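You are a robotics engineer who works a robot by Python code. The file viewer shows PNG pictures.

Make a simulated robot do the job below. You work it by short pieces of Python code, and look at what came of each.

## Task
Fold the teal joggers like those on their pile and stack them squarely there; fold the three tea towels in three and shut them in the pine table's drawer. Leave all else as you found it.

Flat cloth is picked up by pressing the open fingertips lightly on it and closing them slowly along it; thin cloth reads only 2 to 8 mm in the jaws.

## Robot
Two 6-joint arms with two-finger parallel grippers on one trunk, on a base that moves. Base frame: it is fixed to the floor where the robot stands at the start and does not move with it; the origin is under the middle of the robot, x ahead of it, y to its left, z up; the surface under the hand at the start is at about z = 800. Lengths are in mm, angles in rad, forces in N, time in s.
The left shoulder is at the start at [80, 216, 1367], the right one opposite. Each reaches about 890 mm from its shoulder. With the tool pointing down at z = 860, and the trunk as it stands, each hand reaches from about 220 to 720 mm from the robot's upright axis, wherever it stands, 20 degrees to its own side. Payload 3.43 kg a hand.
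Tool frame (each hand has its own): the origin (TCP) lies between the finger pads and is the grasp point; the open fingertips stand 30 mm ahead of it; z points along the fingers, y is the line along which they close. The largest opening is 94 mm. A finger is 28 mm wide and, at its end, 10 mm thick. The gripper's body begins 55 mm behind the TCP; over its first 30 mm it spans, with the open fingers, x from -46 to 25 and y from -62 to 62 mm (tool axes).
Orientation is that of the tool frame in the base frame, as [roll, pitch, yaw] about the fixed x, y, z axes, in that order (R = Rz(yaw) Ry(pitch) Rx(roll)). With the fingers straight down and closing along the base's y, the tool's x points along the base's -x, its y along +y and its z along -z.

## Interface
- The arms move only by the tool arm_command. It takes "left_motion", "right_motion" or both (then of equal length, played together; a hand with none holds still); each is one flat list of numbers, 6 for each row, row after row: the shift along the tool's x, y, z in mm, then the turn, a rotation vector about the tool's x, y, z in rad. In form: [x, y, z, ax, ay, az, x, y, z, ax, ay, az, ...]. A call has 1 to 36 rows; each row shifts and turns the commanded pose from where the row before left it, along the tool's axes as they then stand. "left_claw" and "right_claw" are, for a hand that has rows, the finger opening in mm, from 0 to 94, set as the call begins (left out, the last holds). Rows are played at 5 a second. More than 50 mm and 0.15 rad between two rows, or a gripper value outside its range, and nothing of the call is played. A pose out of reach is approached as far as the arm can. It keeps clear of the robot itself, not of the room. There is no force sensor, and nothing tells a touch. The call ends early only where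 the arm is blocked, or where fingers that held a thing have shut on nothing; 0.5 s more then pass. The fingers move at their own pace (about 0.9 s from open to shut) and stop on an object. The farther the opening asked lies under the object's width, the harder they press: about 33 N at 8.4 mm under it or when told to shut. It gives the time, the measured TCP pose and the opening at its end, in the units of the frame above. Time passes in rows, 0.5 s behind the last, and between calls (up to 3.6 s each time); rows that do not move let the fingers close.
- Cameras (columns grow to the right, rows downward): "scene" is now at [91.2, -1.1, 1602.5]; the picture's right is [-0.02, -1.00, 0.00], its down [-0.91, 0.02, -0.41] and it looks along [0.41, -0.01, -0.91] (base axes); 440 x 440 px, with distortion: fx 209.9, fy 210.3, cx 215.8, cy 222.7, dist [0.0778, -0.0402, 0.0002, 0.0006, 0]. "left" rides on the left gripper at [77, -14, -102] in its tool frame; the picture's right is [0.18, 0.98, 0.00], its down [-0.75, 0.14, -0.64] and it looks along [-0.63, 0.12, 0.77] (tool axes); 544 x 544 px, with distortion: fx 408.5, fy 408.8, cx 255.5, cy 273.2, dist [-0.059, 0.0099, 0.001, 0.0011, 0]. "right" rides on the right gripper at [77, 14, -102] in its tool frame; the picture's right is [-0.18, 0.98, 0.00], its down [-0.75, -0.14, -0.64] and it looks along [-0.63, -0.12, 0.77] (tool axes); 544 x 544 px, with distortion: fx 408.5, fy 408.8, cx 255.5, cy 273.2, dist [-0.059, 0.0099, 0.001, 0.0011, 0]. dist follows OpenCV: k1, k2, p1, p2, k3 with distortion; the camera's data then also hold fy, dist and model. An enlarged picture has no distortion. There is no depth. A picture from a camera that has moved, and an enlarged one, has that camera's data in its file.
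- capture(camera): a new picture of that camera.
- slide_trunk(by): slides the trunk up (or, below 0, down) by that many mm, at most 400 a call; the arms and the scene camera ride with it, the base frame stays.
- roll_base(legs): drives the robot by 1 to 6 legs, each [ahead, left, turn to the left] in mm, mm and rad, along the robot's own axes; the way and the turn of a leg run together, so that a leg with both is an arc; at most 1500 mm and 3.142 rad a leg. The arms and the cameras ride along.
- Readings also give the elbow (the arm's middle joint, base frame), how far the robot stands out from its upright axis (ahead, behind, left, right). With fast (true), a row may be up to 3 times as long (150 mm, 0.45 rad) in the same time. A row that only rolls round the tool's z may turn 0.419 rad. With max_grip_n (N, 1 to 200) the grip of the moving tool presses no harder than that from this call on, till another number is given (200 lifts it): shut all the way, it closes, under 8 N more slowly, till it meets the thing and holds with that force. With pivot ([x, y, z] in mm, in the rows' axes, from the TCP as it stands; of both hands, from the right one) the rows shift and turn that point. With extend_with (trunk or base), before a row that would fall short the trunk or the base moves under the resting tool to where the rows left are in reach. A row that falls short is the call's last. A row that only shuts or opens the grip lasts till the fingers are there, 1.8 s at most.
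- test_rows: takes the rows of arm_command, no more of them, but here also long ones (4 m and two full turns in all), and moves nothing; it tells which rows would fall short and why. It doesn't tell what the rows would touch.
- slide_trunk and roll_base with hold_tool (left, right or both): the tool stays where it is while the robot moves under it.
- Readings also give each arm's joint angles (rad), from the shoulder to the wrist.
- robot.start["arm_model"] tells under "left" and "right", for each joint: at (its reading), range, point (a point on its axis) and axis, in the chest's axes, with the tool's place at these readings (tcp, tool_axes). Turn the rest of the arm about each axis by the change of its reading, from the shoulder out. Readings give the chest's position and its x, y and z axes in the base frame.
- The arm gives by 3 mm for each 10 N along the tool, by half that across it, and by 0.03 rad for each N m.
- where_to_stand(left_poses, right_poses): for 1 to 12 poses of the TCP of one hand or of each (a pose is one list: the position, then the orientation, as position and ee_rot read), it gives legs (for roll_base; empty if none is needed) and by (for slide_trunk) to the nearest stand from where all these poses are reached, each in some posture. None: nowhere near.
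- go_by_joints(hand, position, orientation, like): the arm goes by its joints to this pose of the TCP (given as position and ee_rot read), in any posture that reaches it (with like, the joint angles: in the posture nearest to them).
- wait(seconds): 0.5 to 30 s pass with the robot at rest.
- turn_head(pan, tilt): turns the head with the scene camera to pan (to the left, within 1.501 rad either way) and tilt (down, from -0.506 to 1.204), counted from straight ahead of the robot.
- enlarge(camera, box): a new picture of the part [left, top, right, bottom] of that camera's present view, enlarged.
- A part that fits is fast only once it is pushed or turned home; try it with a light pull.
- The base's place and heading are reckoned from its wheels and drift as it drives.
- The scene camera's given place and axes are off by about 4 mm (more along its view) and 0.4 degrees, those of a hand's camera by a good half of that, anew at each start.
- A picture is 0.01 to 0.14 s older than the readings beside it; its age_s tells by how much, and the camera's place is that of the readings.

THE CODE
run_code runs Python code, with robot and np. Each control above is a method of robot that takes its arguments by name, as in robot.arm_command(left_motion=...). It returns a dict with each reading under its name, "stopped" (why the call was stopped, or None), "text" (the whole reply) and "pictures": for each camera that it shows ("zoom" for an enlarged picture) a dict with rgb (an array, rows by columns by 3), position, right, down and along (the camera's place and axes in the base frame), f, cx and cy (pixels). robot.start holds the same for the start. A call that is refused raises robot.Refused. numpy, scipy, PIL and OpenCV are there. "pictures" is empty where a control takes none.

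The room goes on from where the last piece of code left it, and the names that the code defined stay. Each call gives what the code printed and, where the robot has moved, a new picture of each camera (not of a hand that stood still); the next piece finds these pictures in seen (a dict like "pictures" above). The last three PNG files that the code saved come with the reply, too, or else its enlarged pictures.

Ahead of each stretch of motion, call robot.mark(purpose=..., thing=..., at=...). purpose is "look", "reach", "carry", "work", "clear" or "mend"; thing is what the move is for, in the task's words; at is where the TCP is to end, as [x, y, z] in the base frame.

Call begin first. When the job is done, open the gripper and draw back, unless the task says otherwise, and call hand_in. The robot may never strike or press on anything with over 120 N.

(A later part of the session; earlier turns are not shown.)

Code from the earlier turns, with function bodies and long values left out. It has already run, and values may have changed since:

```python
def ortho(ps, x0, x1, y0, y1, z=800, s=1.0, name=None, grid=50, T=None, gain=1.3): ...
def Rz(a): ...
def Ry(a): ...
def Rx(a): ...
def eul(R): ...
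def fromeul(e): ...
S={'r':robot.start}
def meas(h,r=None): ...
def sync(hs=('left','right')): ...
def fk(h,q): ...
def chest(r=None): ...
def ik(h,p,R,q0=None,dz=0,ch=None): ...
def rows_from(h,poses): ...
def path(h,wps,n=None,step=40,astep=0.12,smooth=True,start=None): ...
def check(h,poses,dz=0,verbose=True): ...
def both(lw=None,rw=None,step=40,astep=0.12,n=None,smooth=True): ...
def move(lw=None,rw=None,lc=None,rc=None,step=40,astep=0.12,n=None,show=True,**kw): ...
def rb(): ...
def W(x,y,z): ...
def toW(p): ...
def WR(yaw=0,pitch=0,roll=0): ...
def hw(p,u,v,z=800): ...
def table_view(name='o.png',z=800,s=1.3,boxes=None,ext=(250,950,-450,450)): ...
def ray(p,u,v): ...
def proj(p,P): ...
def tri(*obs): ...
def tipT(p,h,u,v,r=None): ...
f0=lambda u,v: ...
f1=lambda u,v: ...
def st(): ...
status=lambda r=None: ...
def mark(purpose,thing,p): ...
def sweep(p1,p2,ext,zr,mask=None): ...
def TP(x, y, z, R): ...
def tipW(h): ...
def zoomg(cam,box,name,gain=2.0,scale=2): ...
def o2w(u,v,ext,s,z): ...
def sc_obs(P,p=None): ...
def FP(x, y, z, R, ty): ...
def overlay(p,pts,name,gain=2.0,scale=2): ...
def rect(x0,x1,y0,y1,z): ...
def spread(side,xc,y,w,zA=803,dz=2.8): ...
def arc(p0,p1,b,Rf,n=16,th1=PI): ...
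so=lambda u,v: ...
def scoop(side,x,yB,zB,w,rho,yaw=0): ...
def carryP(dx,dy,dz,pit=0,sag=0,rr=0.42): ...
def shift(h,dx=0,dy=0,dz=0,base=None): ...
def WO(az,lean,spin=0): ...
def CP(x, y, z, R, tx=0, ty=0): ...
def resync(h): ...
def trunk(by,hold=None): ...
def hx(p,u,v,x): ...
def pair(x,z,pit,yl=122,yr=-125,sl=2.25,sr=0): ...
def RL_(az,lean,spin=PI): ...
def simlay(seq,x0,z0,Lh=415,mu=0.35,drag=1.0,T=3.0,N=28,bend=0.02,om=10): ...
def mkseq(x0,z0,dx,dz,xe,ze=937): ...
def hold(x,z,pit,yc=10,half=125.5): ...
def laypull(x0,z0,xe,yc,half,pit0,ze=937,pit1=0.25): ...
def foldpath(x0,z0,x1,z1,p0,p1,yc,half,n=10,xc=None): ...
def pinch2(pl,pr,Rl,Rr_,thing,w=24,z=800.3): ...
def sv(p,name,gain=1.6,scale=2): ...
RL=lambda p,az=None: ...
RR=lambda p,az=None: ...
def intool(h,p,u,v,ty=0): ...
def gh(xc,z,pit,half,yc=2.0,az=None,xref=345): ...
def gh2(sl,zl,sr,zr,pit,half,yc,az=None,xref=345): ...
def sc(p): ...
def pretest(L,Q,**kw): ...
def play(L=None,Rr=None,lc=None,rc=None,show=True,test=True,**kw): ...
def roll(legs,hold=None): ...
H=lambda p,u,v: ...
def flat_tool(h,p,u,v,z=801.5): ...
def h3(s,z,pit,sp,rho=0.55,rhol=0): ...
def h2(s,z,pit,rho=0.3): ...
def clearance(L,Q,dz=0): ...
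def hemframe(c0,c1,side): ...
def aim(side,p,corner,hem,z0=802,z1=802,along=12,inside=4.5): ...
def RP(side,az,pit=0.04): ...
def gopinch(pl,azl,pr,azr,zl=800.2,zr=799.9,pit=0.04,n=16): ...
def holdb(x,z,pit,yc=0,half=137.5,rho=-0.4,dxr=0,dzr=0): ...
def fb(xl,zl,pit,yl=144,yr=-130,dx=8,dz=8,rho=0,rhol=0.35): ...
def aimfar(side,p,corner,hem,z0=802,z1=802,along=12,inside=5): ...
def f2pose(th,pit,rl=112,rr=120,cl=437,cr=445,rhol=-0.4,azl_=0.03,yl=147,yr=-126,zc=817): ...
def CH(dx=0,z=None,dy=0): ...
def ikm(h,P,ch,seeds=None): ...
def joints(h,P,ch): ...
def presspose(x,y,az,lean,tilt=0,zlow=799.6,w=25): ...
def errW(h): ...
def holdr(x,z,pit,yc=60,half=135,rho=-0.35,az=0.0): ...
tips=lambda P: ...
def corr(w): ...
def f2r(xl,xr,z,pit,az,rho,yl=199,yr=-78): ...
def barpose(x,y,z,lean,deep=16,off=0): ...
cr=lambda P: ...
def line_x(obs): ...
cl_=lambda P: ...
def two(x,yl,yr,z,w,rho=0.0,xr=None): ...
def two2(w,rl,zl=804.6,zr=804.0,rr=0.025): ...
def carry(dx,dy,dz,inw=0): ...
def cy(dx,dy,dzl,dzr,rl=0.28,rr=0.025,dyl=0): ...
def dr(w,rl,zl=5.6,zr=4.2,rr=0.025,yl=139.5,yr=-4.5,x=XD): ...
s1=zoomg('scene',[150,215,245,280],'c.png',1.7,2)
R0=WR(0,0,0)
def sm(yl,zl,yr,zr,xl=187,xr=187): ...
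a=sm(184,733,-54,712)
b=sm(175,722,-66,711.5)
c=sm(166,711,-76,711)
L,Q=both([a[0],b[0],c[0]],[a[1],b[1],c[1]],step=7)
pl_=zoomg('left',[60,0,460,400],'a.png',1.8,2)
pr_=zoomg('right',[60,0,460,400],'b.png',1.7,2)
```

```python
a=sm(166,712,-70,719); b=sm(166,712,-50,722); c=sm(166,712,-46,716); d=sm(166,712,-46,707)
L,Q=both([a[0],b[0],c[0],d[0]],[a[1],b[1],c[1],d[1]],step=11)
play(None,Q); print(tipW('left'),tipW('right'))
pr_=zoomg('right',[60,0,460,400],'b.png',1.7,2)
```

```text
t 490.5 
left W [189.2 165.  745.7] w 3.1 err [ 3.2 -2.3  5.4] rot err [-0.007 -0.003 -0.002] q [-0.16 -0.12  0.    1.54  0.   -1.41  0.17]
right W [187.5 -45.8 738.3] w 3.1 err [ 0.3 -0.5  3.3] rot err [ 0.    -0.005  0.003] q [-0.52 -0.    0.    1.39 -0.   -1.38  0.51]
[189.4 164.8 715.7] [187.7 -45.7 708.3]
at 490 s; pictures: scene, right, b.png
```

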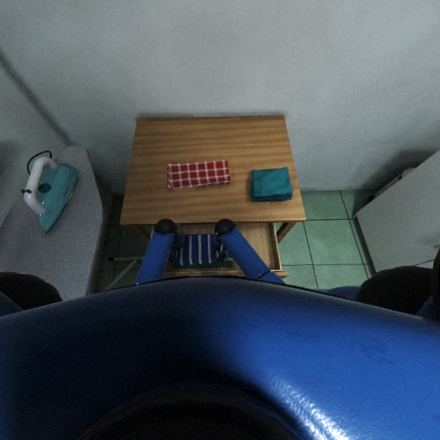

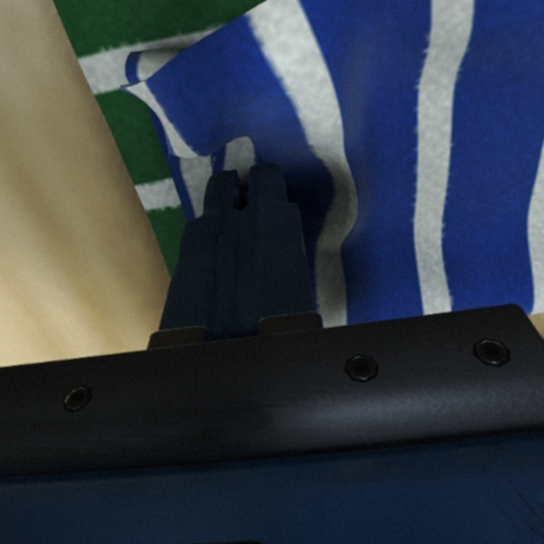

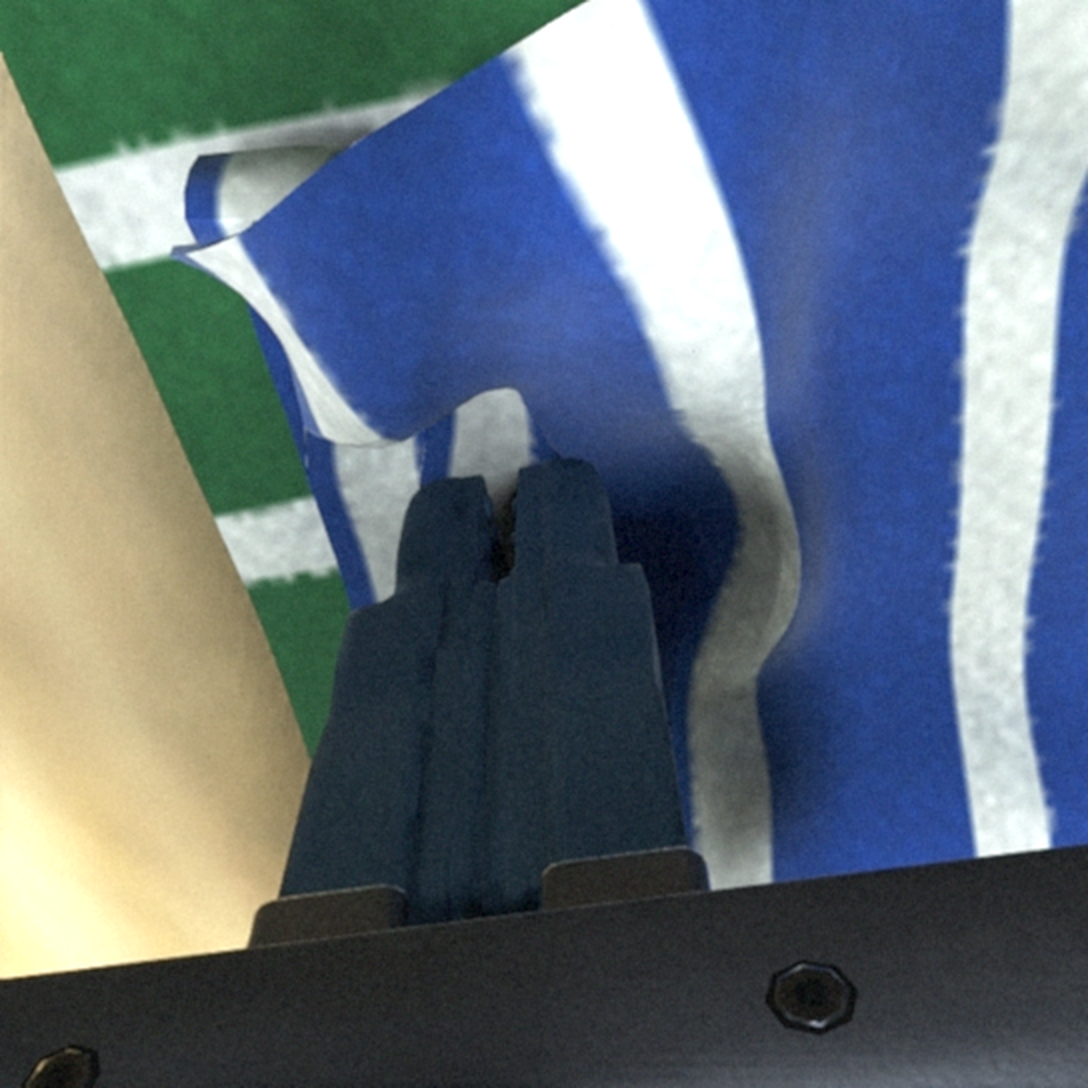

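```python
a=sm(180,712,-56,706.5); b=sm(190,709,-64,706.5); c=sm(198,707.5,-72,706.5)
L,Q=both([a[0],b[0],c[0]],[a[1],b[1],c[1]],step=6)
play(L,Q); print(tipW('left'),tipW('right'))
pl_=zoomg('left',[60,0,460,400],'a.png',1.8,2); pr_=zoomg('right',[60,0,460,400],'b.png',1.7,2)
s1=zoomg('scene',[150,215,245,280],'c.png',1.7,2)
```

```text
t 492.1 
left W [187.4 197.3 738.3] w 3.4 err [ 1.4 -2.   1.5] rot err [-0.007 -0.    -0.002] q [-0.05 -0.13  0.    1.53  0.01 -1.39  0.06]
right W [187.8 -71.5 738.2] w 2.9 err [ 0.6 -0.2  3.7] rot err [ 0.004 -0.006  0.003] q [-0.45 -0.04  0.    1.43  0.   -1.39  0.44]
[187.5 197.1 708.3] [188.  -71.4 708.2]
at 492 s; pictures: scene, right, left, a.png, b.png, c.png
```

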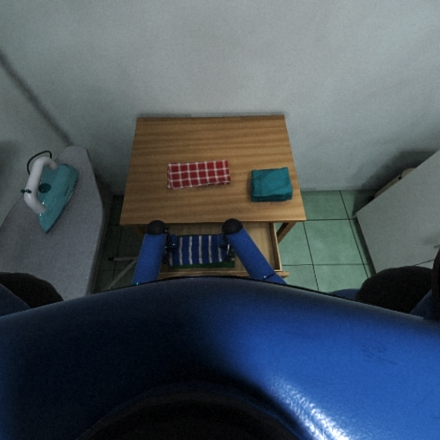

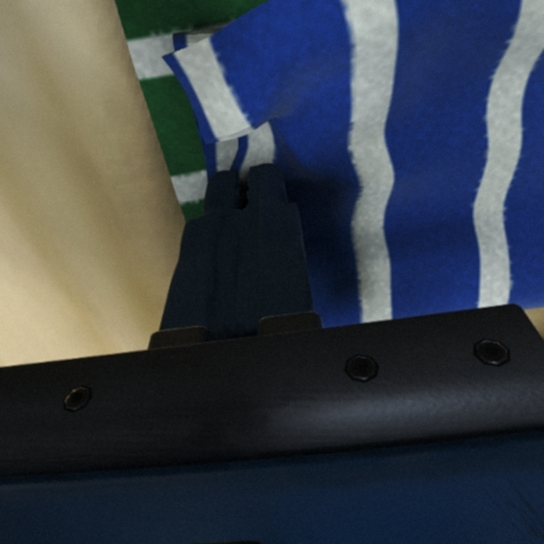

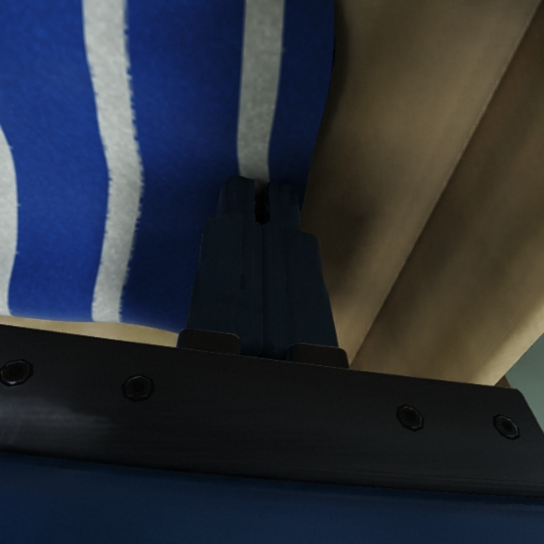

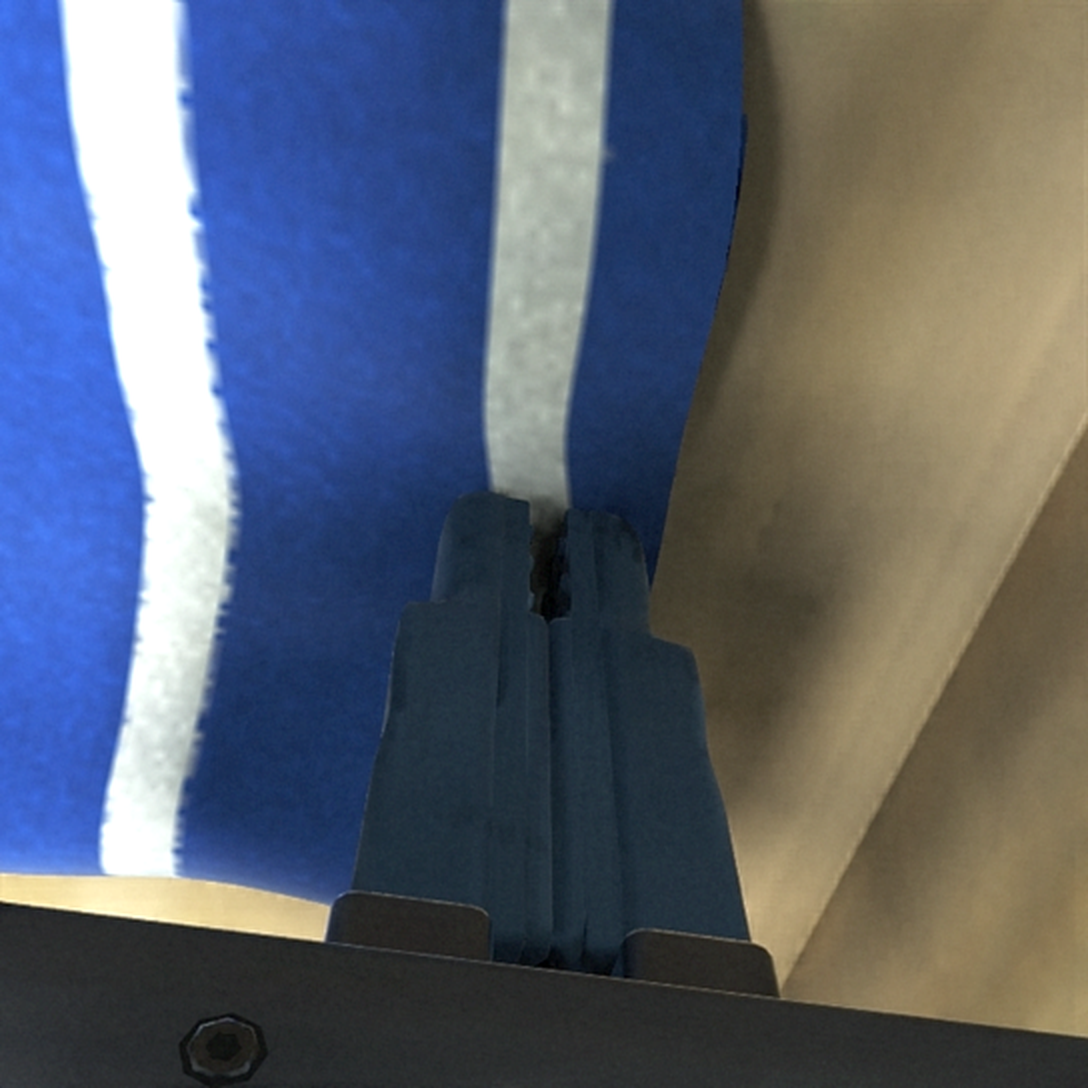

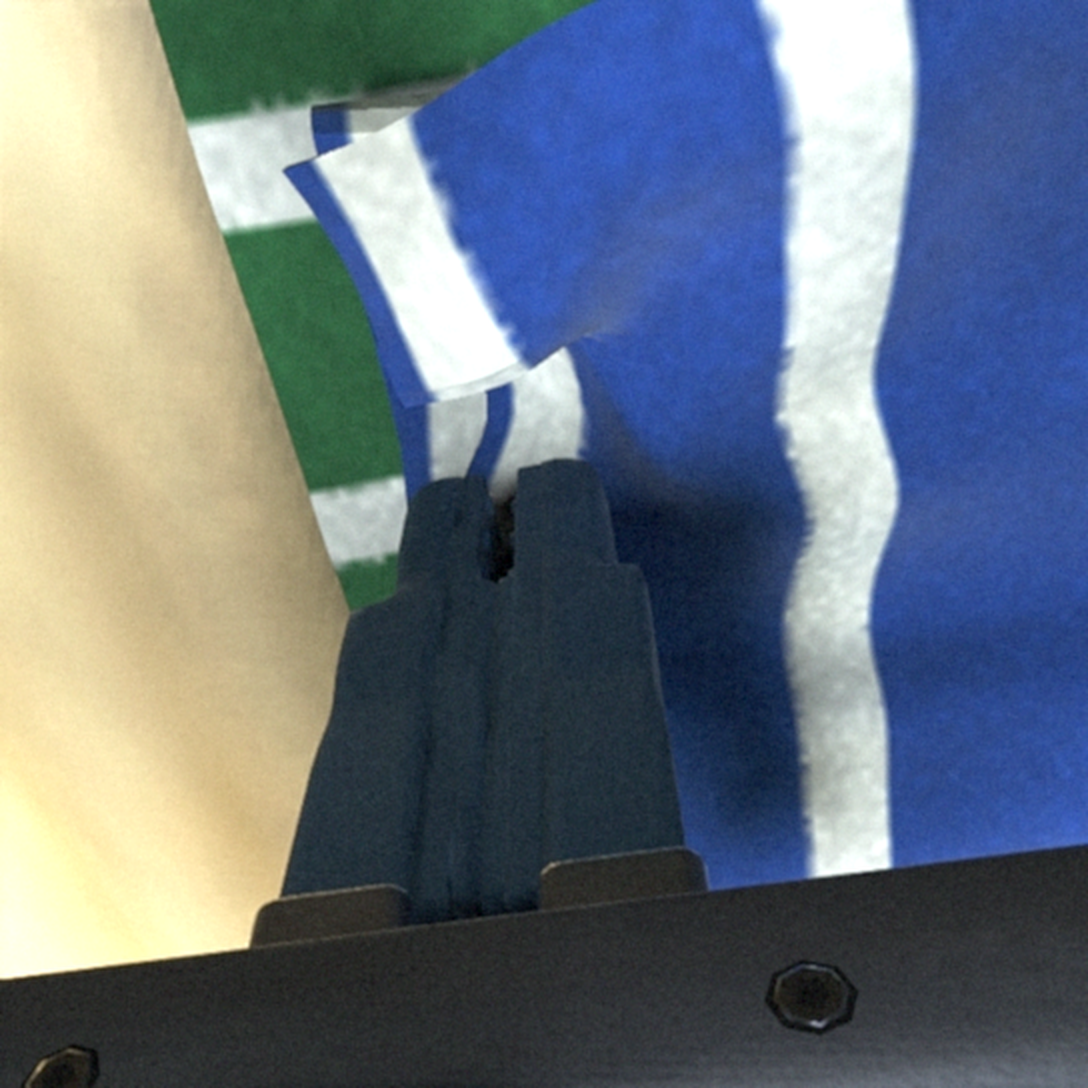

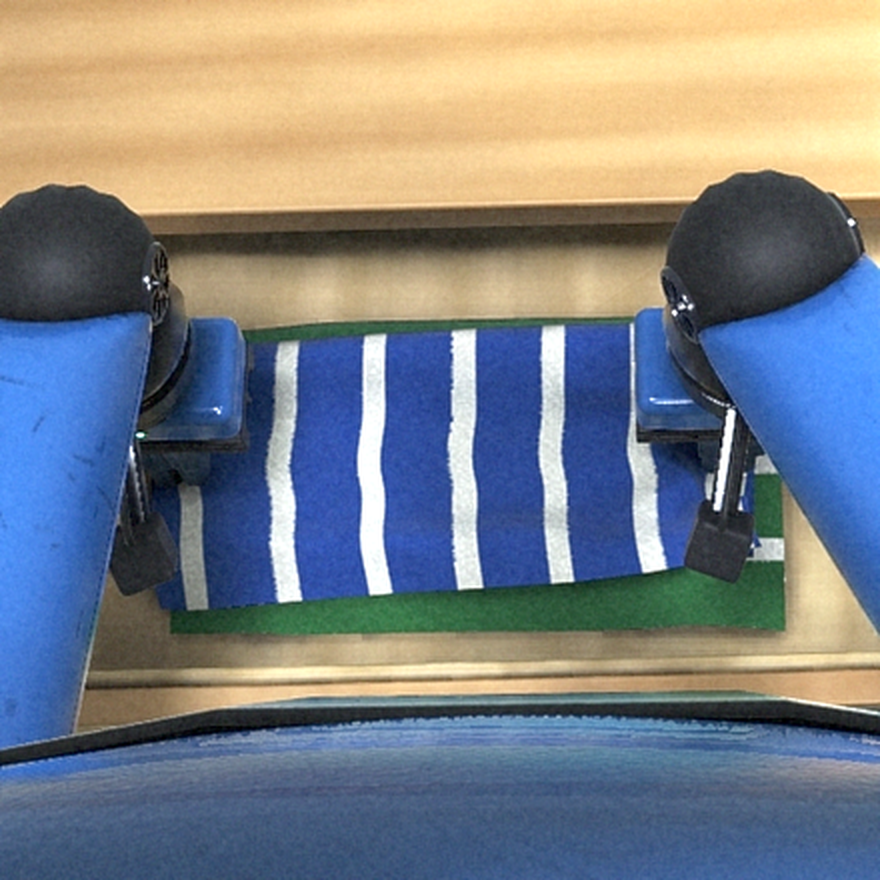

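```python
c1,C1=chest()
def CH2(z): c=c1.copy(); c[2]=z; return (c,C1)
for z in (1280,1250,1230):
    for pit in (0.05,0.1,0.15):
        a=ikm('left',TP(526,175,801,WR(0,pit,0)),CH2(z)); b=ikm('right',TP(537,-42,801,WR(0,pit,0)),CH2(z))
        print(z,pit,round(a[1],1),a[0][3].round(2),round(b[1],1),b[0][3].round(2))
```

```text
1280 0.05 0.0 0.63 14.3 0.22
1280 0.1 0.0 0.76 6.9 0.22
1280 0.15 0.0 0.86 0.0 0.31
1250 0.05 0.0 0.76 7.0 0.22
1250 0.1 0.0 0.86 0.0 0.31
1250 0.15 0.0 0.96 0.0 0.58
1230 0.05 0.0 0.82 2.7 0.22
1230 0.1 0.0 0.92 0.0 0.5
1230 0.15 0.0 1.01 0.0 0.67
at 492 s; pictures: none, as the robot has not moved
```

```python
RLr=WR(0.04,0.04,0); RRr=WR(0.04,0.1,0)
dzt=S['r']['chest position'][2]-1225
mark('clear','green and blue tea towels',shift('left',0,0,110)[0])
l=[shift('left',0,0,40),TP(200,190,830,WR(0,0.05,0)),TP(350,182,930,WR(0.02,0.22,0)),TP(524,175,838+dzt,WR(0.04,0.1,0))]
r=[shift('right',0,0,40),TP(200,-66,830,WR(0,0.05,0)),TP(350,-55,930,WR(0.02,0.22,0)),TP(535,-44,838+dzt,RRr)]
L,Q=both(l,r,step=42)
print(len(L),check('left',L)[0],check('right',Q)[0],clearance(L,Q).min())
play(L[:3],Q[:3],show=False) if False else None
mark('reach','red tea towel',shift('left',0,0,-dzt,l[-1])[0])
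play(L,Q,lc=44,rc=44,show=False)
trunk(-dzt); st()
pl_=zoomg('left',[60,0,460,400],'a.png',1.5,2); pr_=zoomg('right',[60,0,460,400],'b.png',1.4,2)
s1=zoomg('scene',[120,140,310,290],'c.png',1.5,2)
```

```text
15 1.2379546906884728e-11 2.5916176938367673e-11 219.0
chest z 1225.5
t 498.8 
left W [521.7 173.9 869.2] w 43.4 err [-0.3 -1.   0.7] rot err [0. 0. 0.] q [-0.06  0.84  0.    1.04 -0.   -1.78  0.1 ]
right W [531.3 -44.6 870.7] w 44.3 err [-0.3 -1.   0.7] rot err [0. 0. 0.] q [-0.27  1.    0.    0.74 -0.02 -1.63  0.23]
at 499 s; pictures: scene, right, left, a.png, b.png, c.png
```

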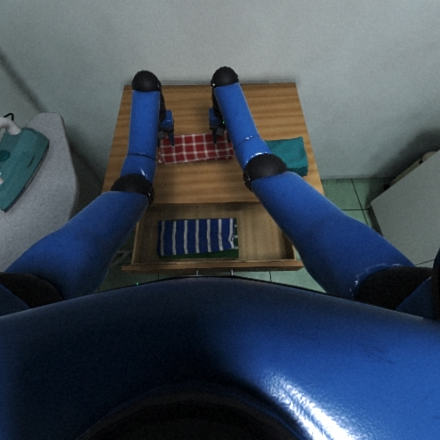

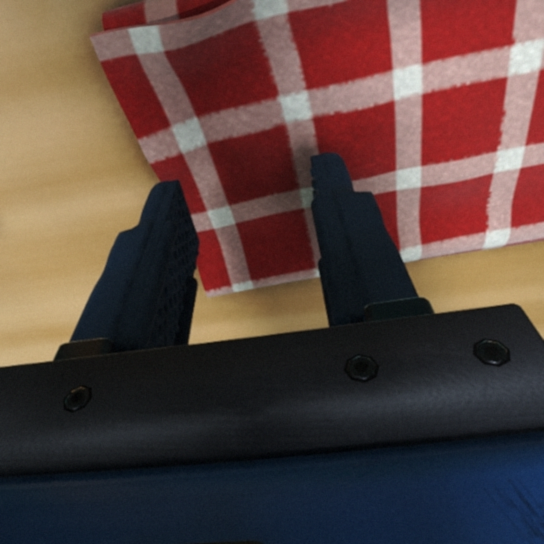

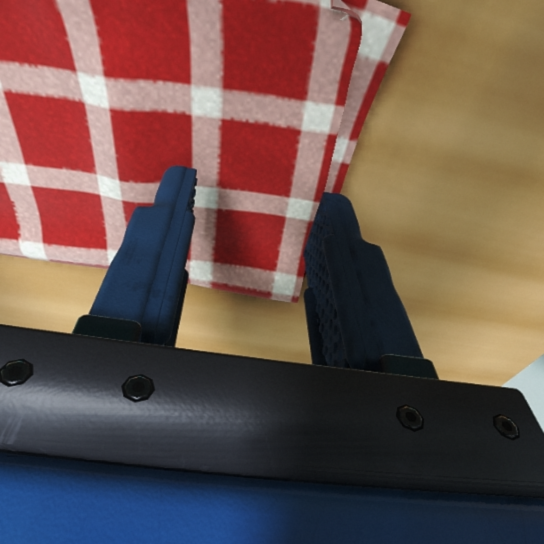

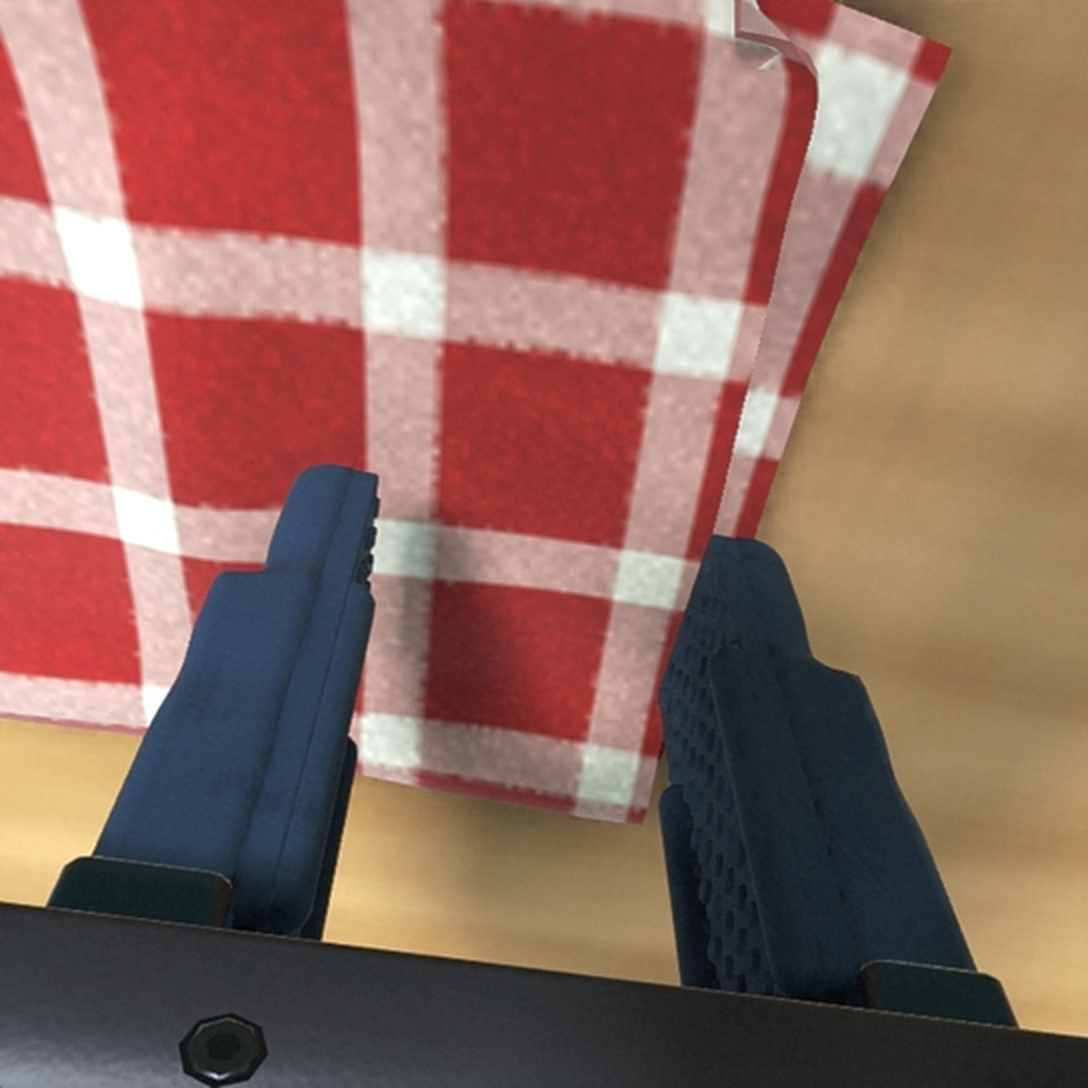

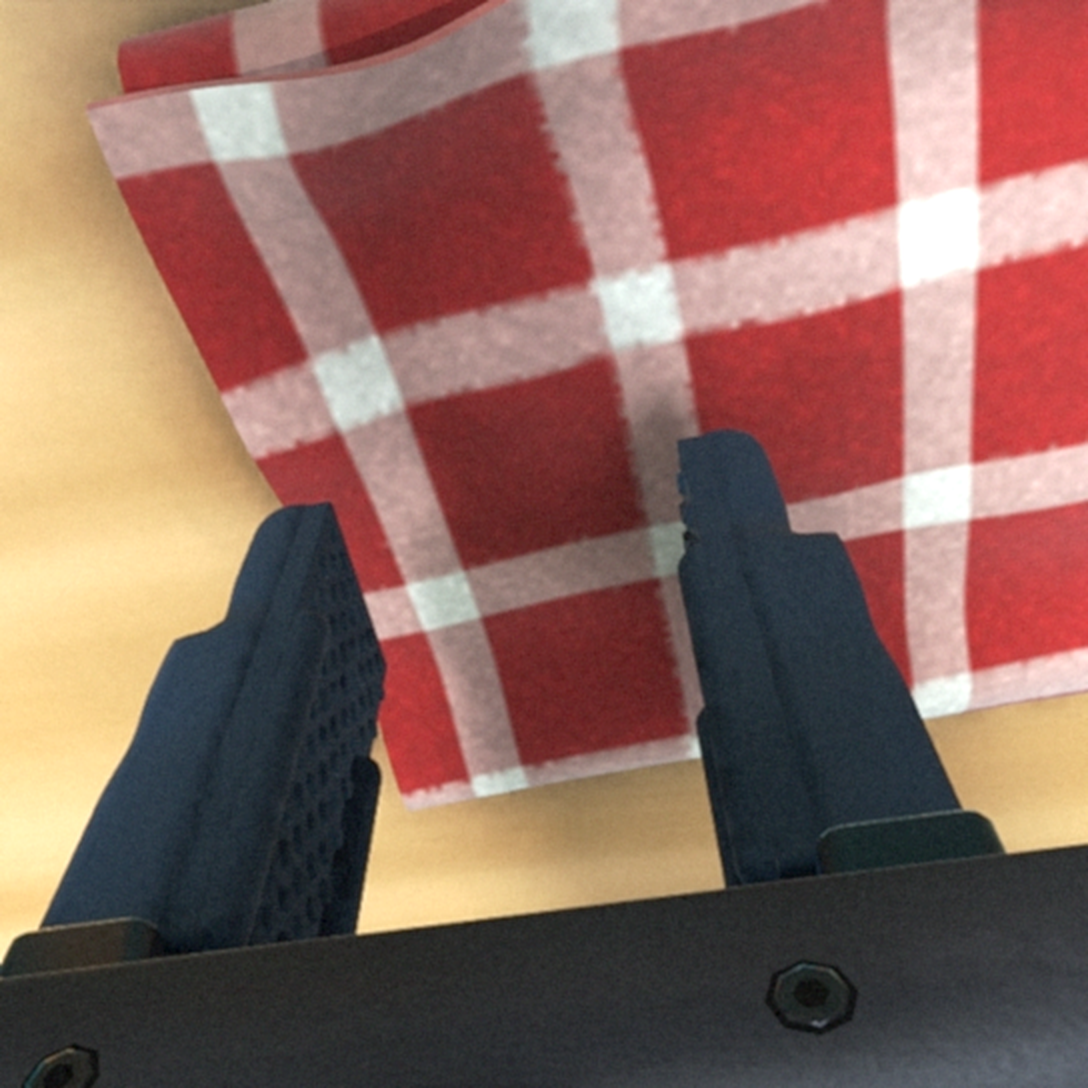

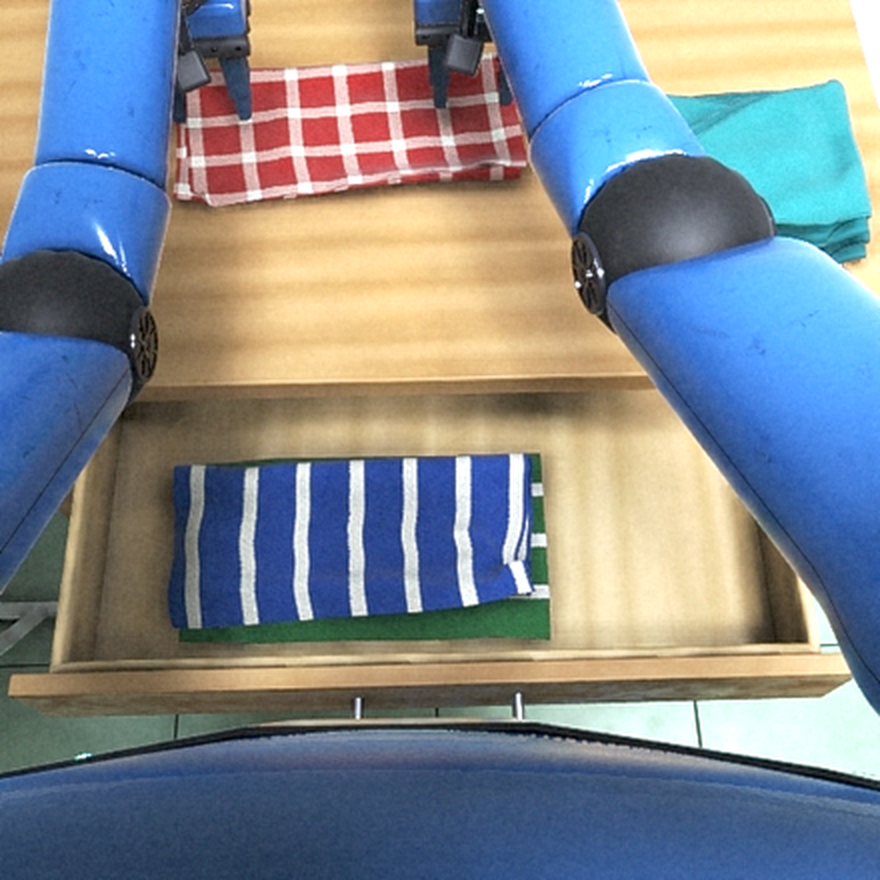

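```python
print('L top flap',[list(hw(pl_,u/2,v/2,806)[:2]) for u,v in ((770,300),(730,480),(716,535))],'L inner',[list(hw(pl_,u/2,v/2,804)[:2]) for u,v in ((950,48),(780,460),(757,535))],'far',hw(pl_,643/2,823/2,808))
print('R top flap',[list(hw(pr_,u/2,v/2,806)[:2]) for u,v in ((88,107),(222,400),(280,503),(378,635))],'F1 corner',hw(pr_,120/2,48/2,808),'far',hw(pr_,408/2,810/2,808))
print('stack',[list(hw(s1,u/2,v/2,z)[:2]) for u,v,z in ((173,467,728),(531,453,728),(169,627,712),(533,594,714),(550,639,704),(180,641,704),(541,453,714))])
s2=zoomg('scene',[150,208,250,268],'c.png',1.6,2)
```

```text
L top flap [[np.float64(492.0), np.float64(201.0)], [np.float64(521.5), np.float64(205.8)], [np.float64(532.3), np.float64(207.2)]] L inner [[np.float64(457.8), np.float64(211.6)], [np.float64(517.2), np.float64(213.1)], [np.float64(531.9), np.float64(214.8)]] far [606.8 216.7 808. ]
R top flap [[np.float64(476.3), np.float64(-94.5)], [np.float64(518.4), np.float64(-91.7)], [np.float64(538.1), np.float64(-88.6)], [np.float64(569.2), np.float64(-79.4)]] F1 corner [470.4 -86.9 808. ] far [617.5 -84.7 808. ]
stack [[np.float64(242.0), np.float64(213.1)], [np.float64(247.4), np.float64(-80.6)], [np.float64(112.1), np.float64(208.9)], [np.float64(131.1), np.float64(-76.2)], [np.float64(97.3), np.float64(-88.3)], [np.float64(102.8), np.float64(201.5)], [np.float64(253.8), np.float64(-90.5)]]
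at 499 s; pictures: c.png
```

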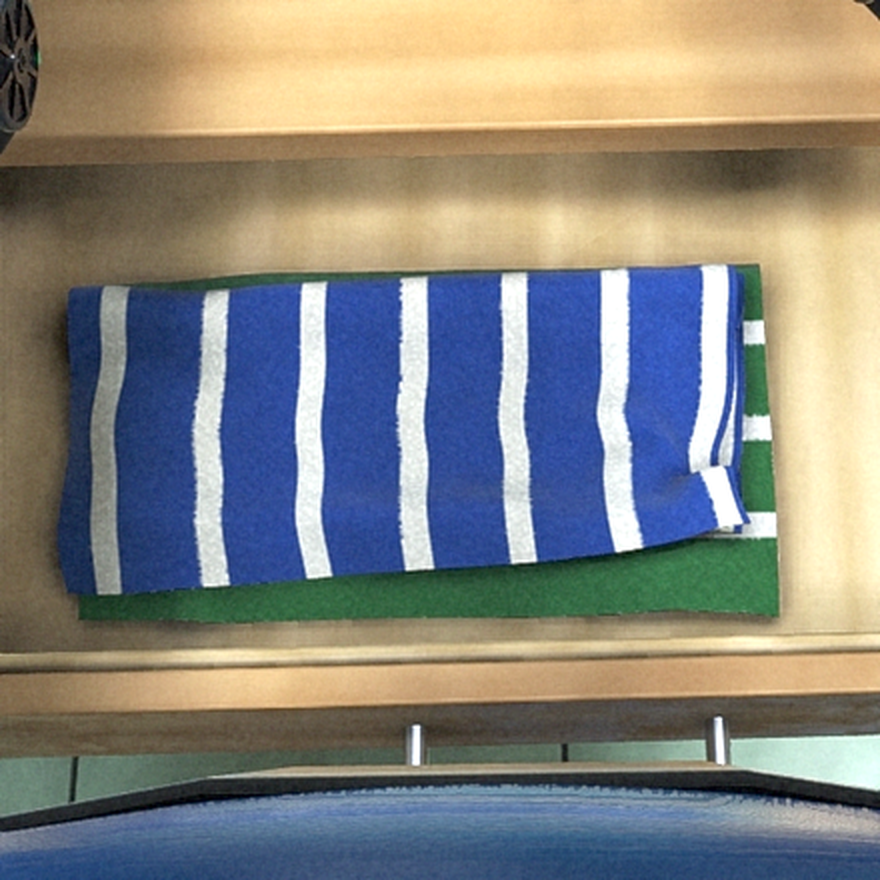

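```python
eL,eR=np.array([-0.3,-1.0,0.7]),np.array([-0.3,-1.0,0.7])
def rp(w,dz=0,yl=152.5,yr=-27.5): return corr((FP(532,yl,801.6+dz,RLr,-(w/2+1)),FP(542.5,yr,802.4+dz,RRr,(w/2+1))))
a=rp(44,10); b=rp(44)
L,Q=both([a[0],b[0]],[a[1],b[1]],step=11); print(check('right',Q+[rp(6)[1]]))
play(L,Q); print(tipW('left'),tipW('right'))
pl_=zoomg('left',[100,0,460,360],'a.png',1.5,2); pr_=zoomg('right',[60,0,420,360],'b.png',1.4,2)
```

```text
(np.float64(5.367829788840083e-12), array([-0.29202288,  1.16127705,  0.        ,  0.27289976, -0.02872047,
       -1.33850712,  0.24935824]))
t 500.5 
left W [529.6 175.5 834.1] w 43.4 err [-0.6 -1.   3.3] rot err [0.007 0.    0.004] q [-0.06  0.92  0.    0.77 -0.01 -1.66  0.11]
right W [540.  -50.7 834.7] w 44.3 err [-0.8 -1.3  3.1] rot err [-0.007 -0.002  0.005] q [-0.26  1.06  0.    0.48 -0.03 -1.45  0.22]
[530.7 175.7 804.1] [543.1 -50.9 804.9]
at 500 s; pictures: scene, right, left, a.png, b.png
```

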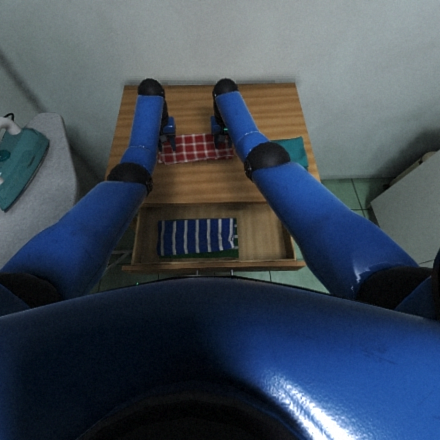

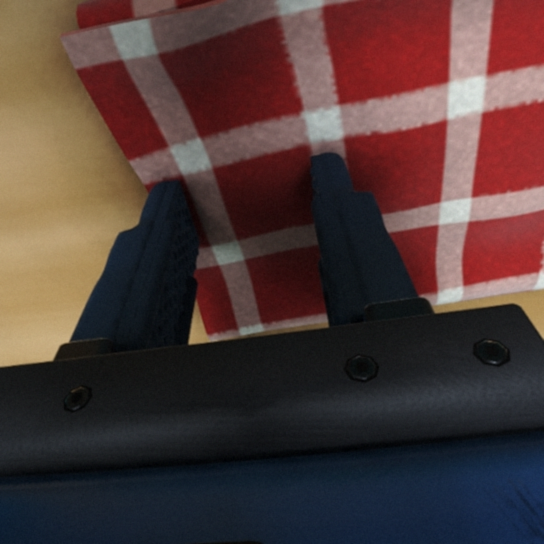

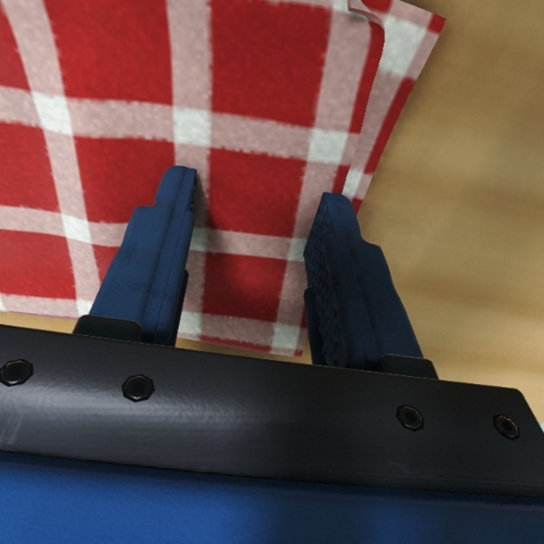

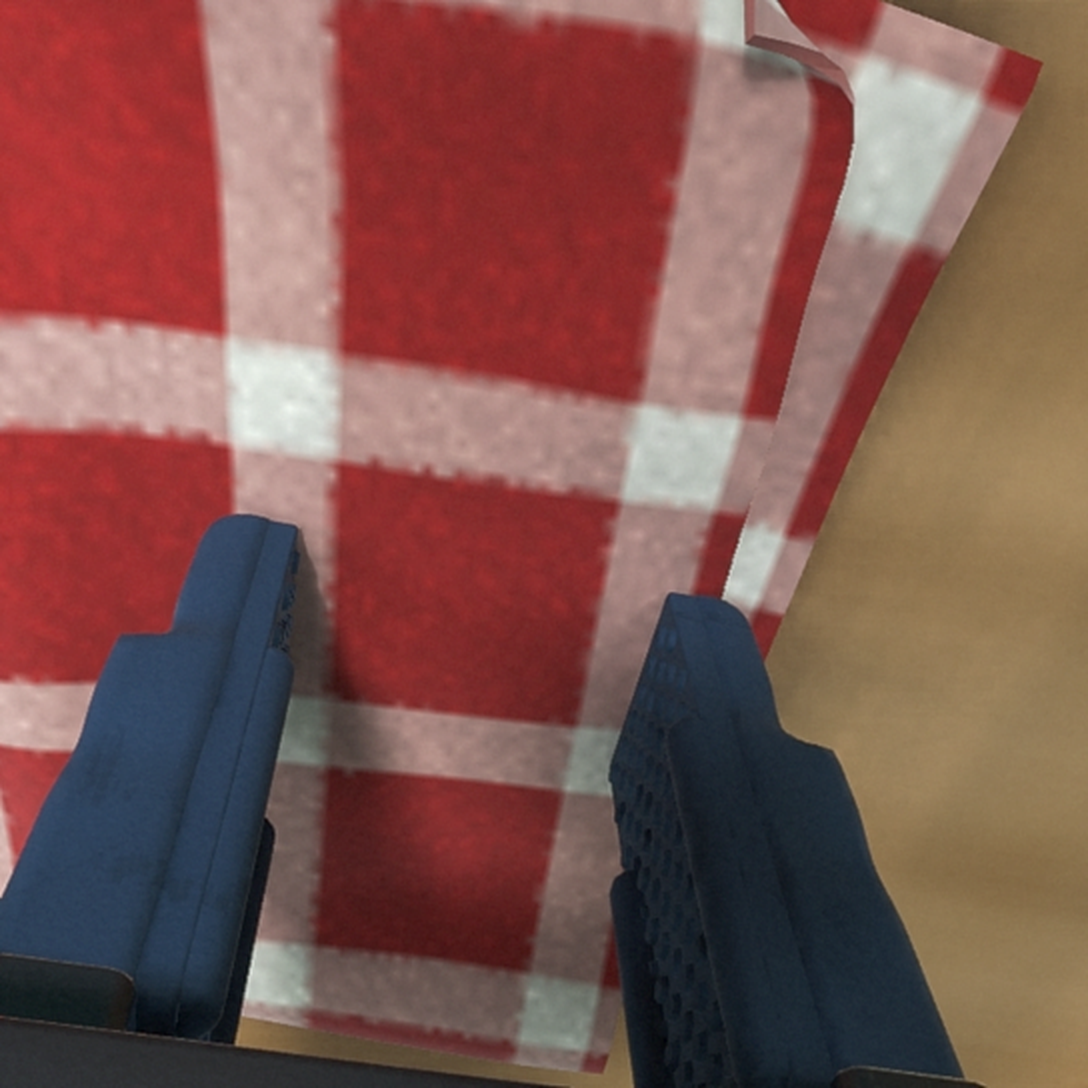

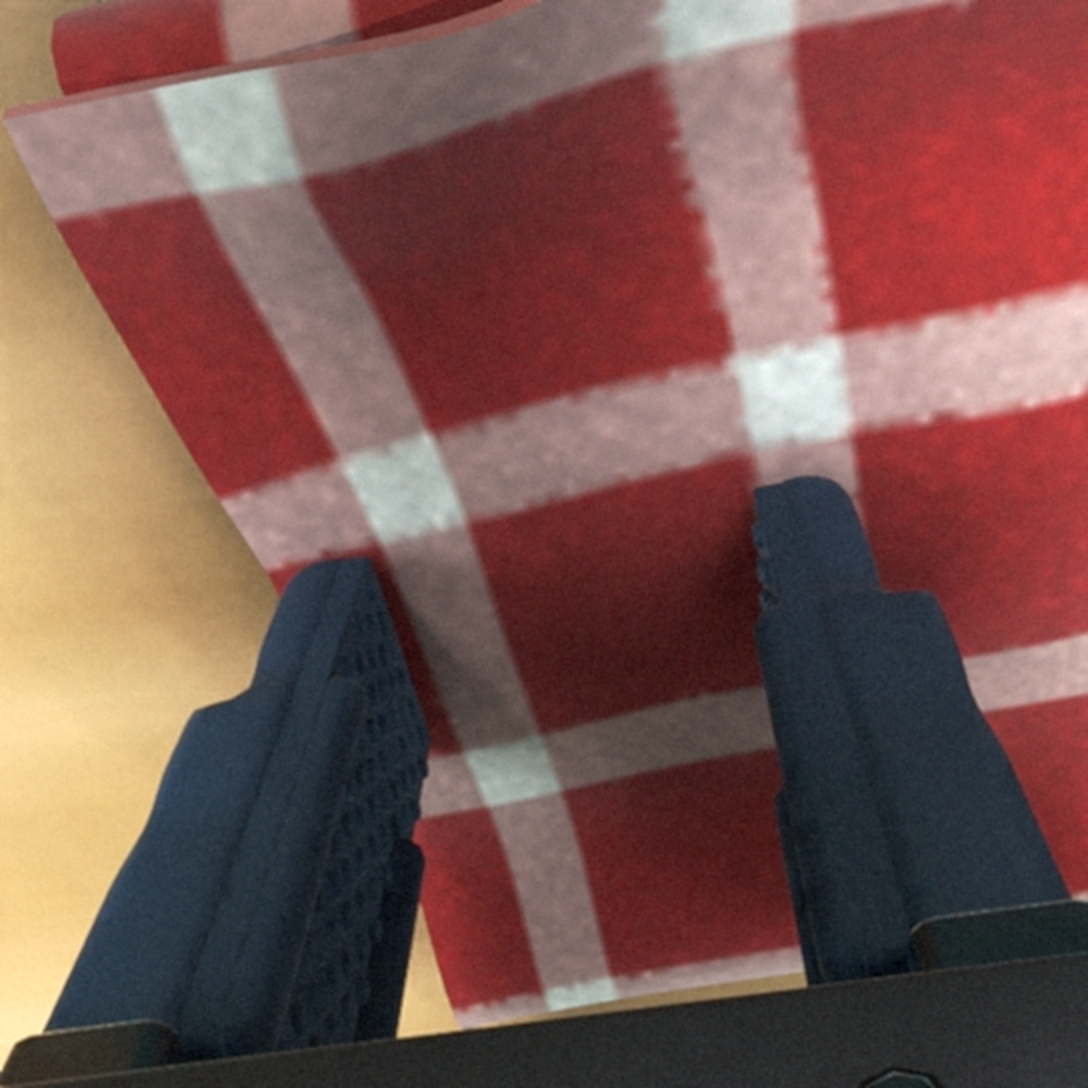

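```python
def rq(w): 
    s=(44-w)/2*0.8
    return rp(w,0,152.5-s,-27.5-s)
for w in (31,19):
    p=rq(w); play([p[0]],[p[1]],lc=w,rc=w,max_grip_n=20,show=False)
P=[rq(12),rq(6),rq(6)]
play([p[0] for p in P],[p[1] for p in P],lc=0,rc=0,max_grip_n=24)
pl_=zoomg('left',[60,0,460,400],'a.png',1.5,2); pr_=zoomg('right',[20,0,420,400],'b.png',1.4,2)
s1=zoomg('scene',[145,115,255,185],'c.png',1.5,2)
```

```text
t 503.3 
left W [530.1 141.5 834.1] w 2.9 err [-0.8 -0.8  3.2] rot err [0.006 0.002 0.008] q [-0.11  0.95  0.    0.73 -0.01 -1.64  0.17]
right W [539.3 -46.8 834.7] w 3.6 err [-0.6 -1.1  3.1] rot err [-0.007 -0.004  0.002] q [-0.27  1.06  0.    0.48 -0.03 -1.45  0.22]
at 503 s; pictures: scene, right, left, a.png, b.png, c.png
```

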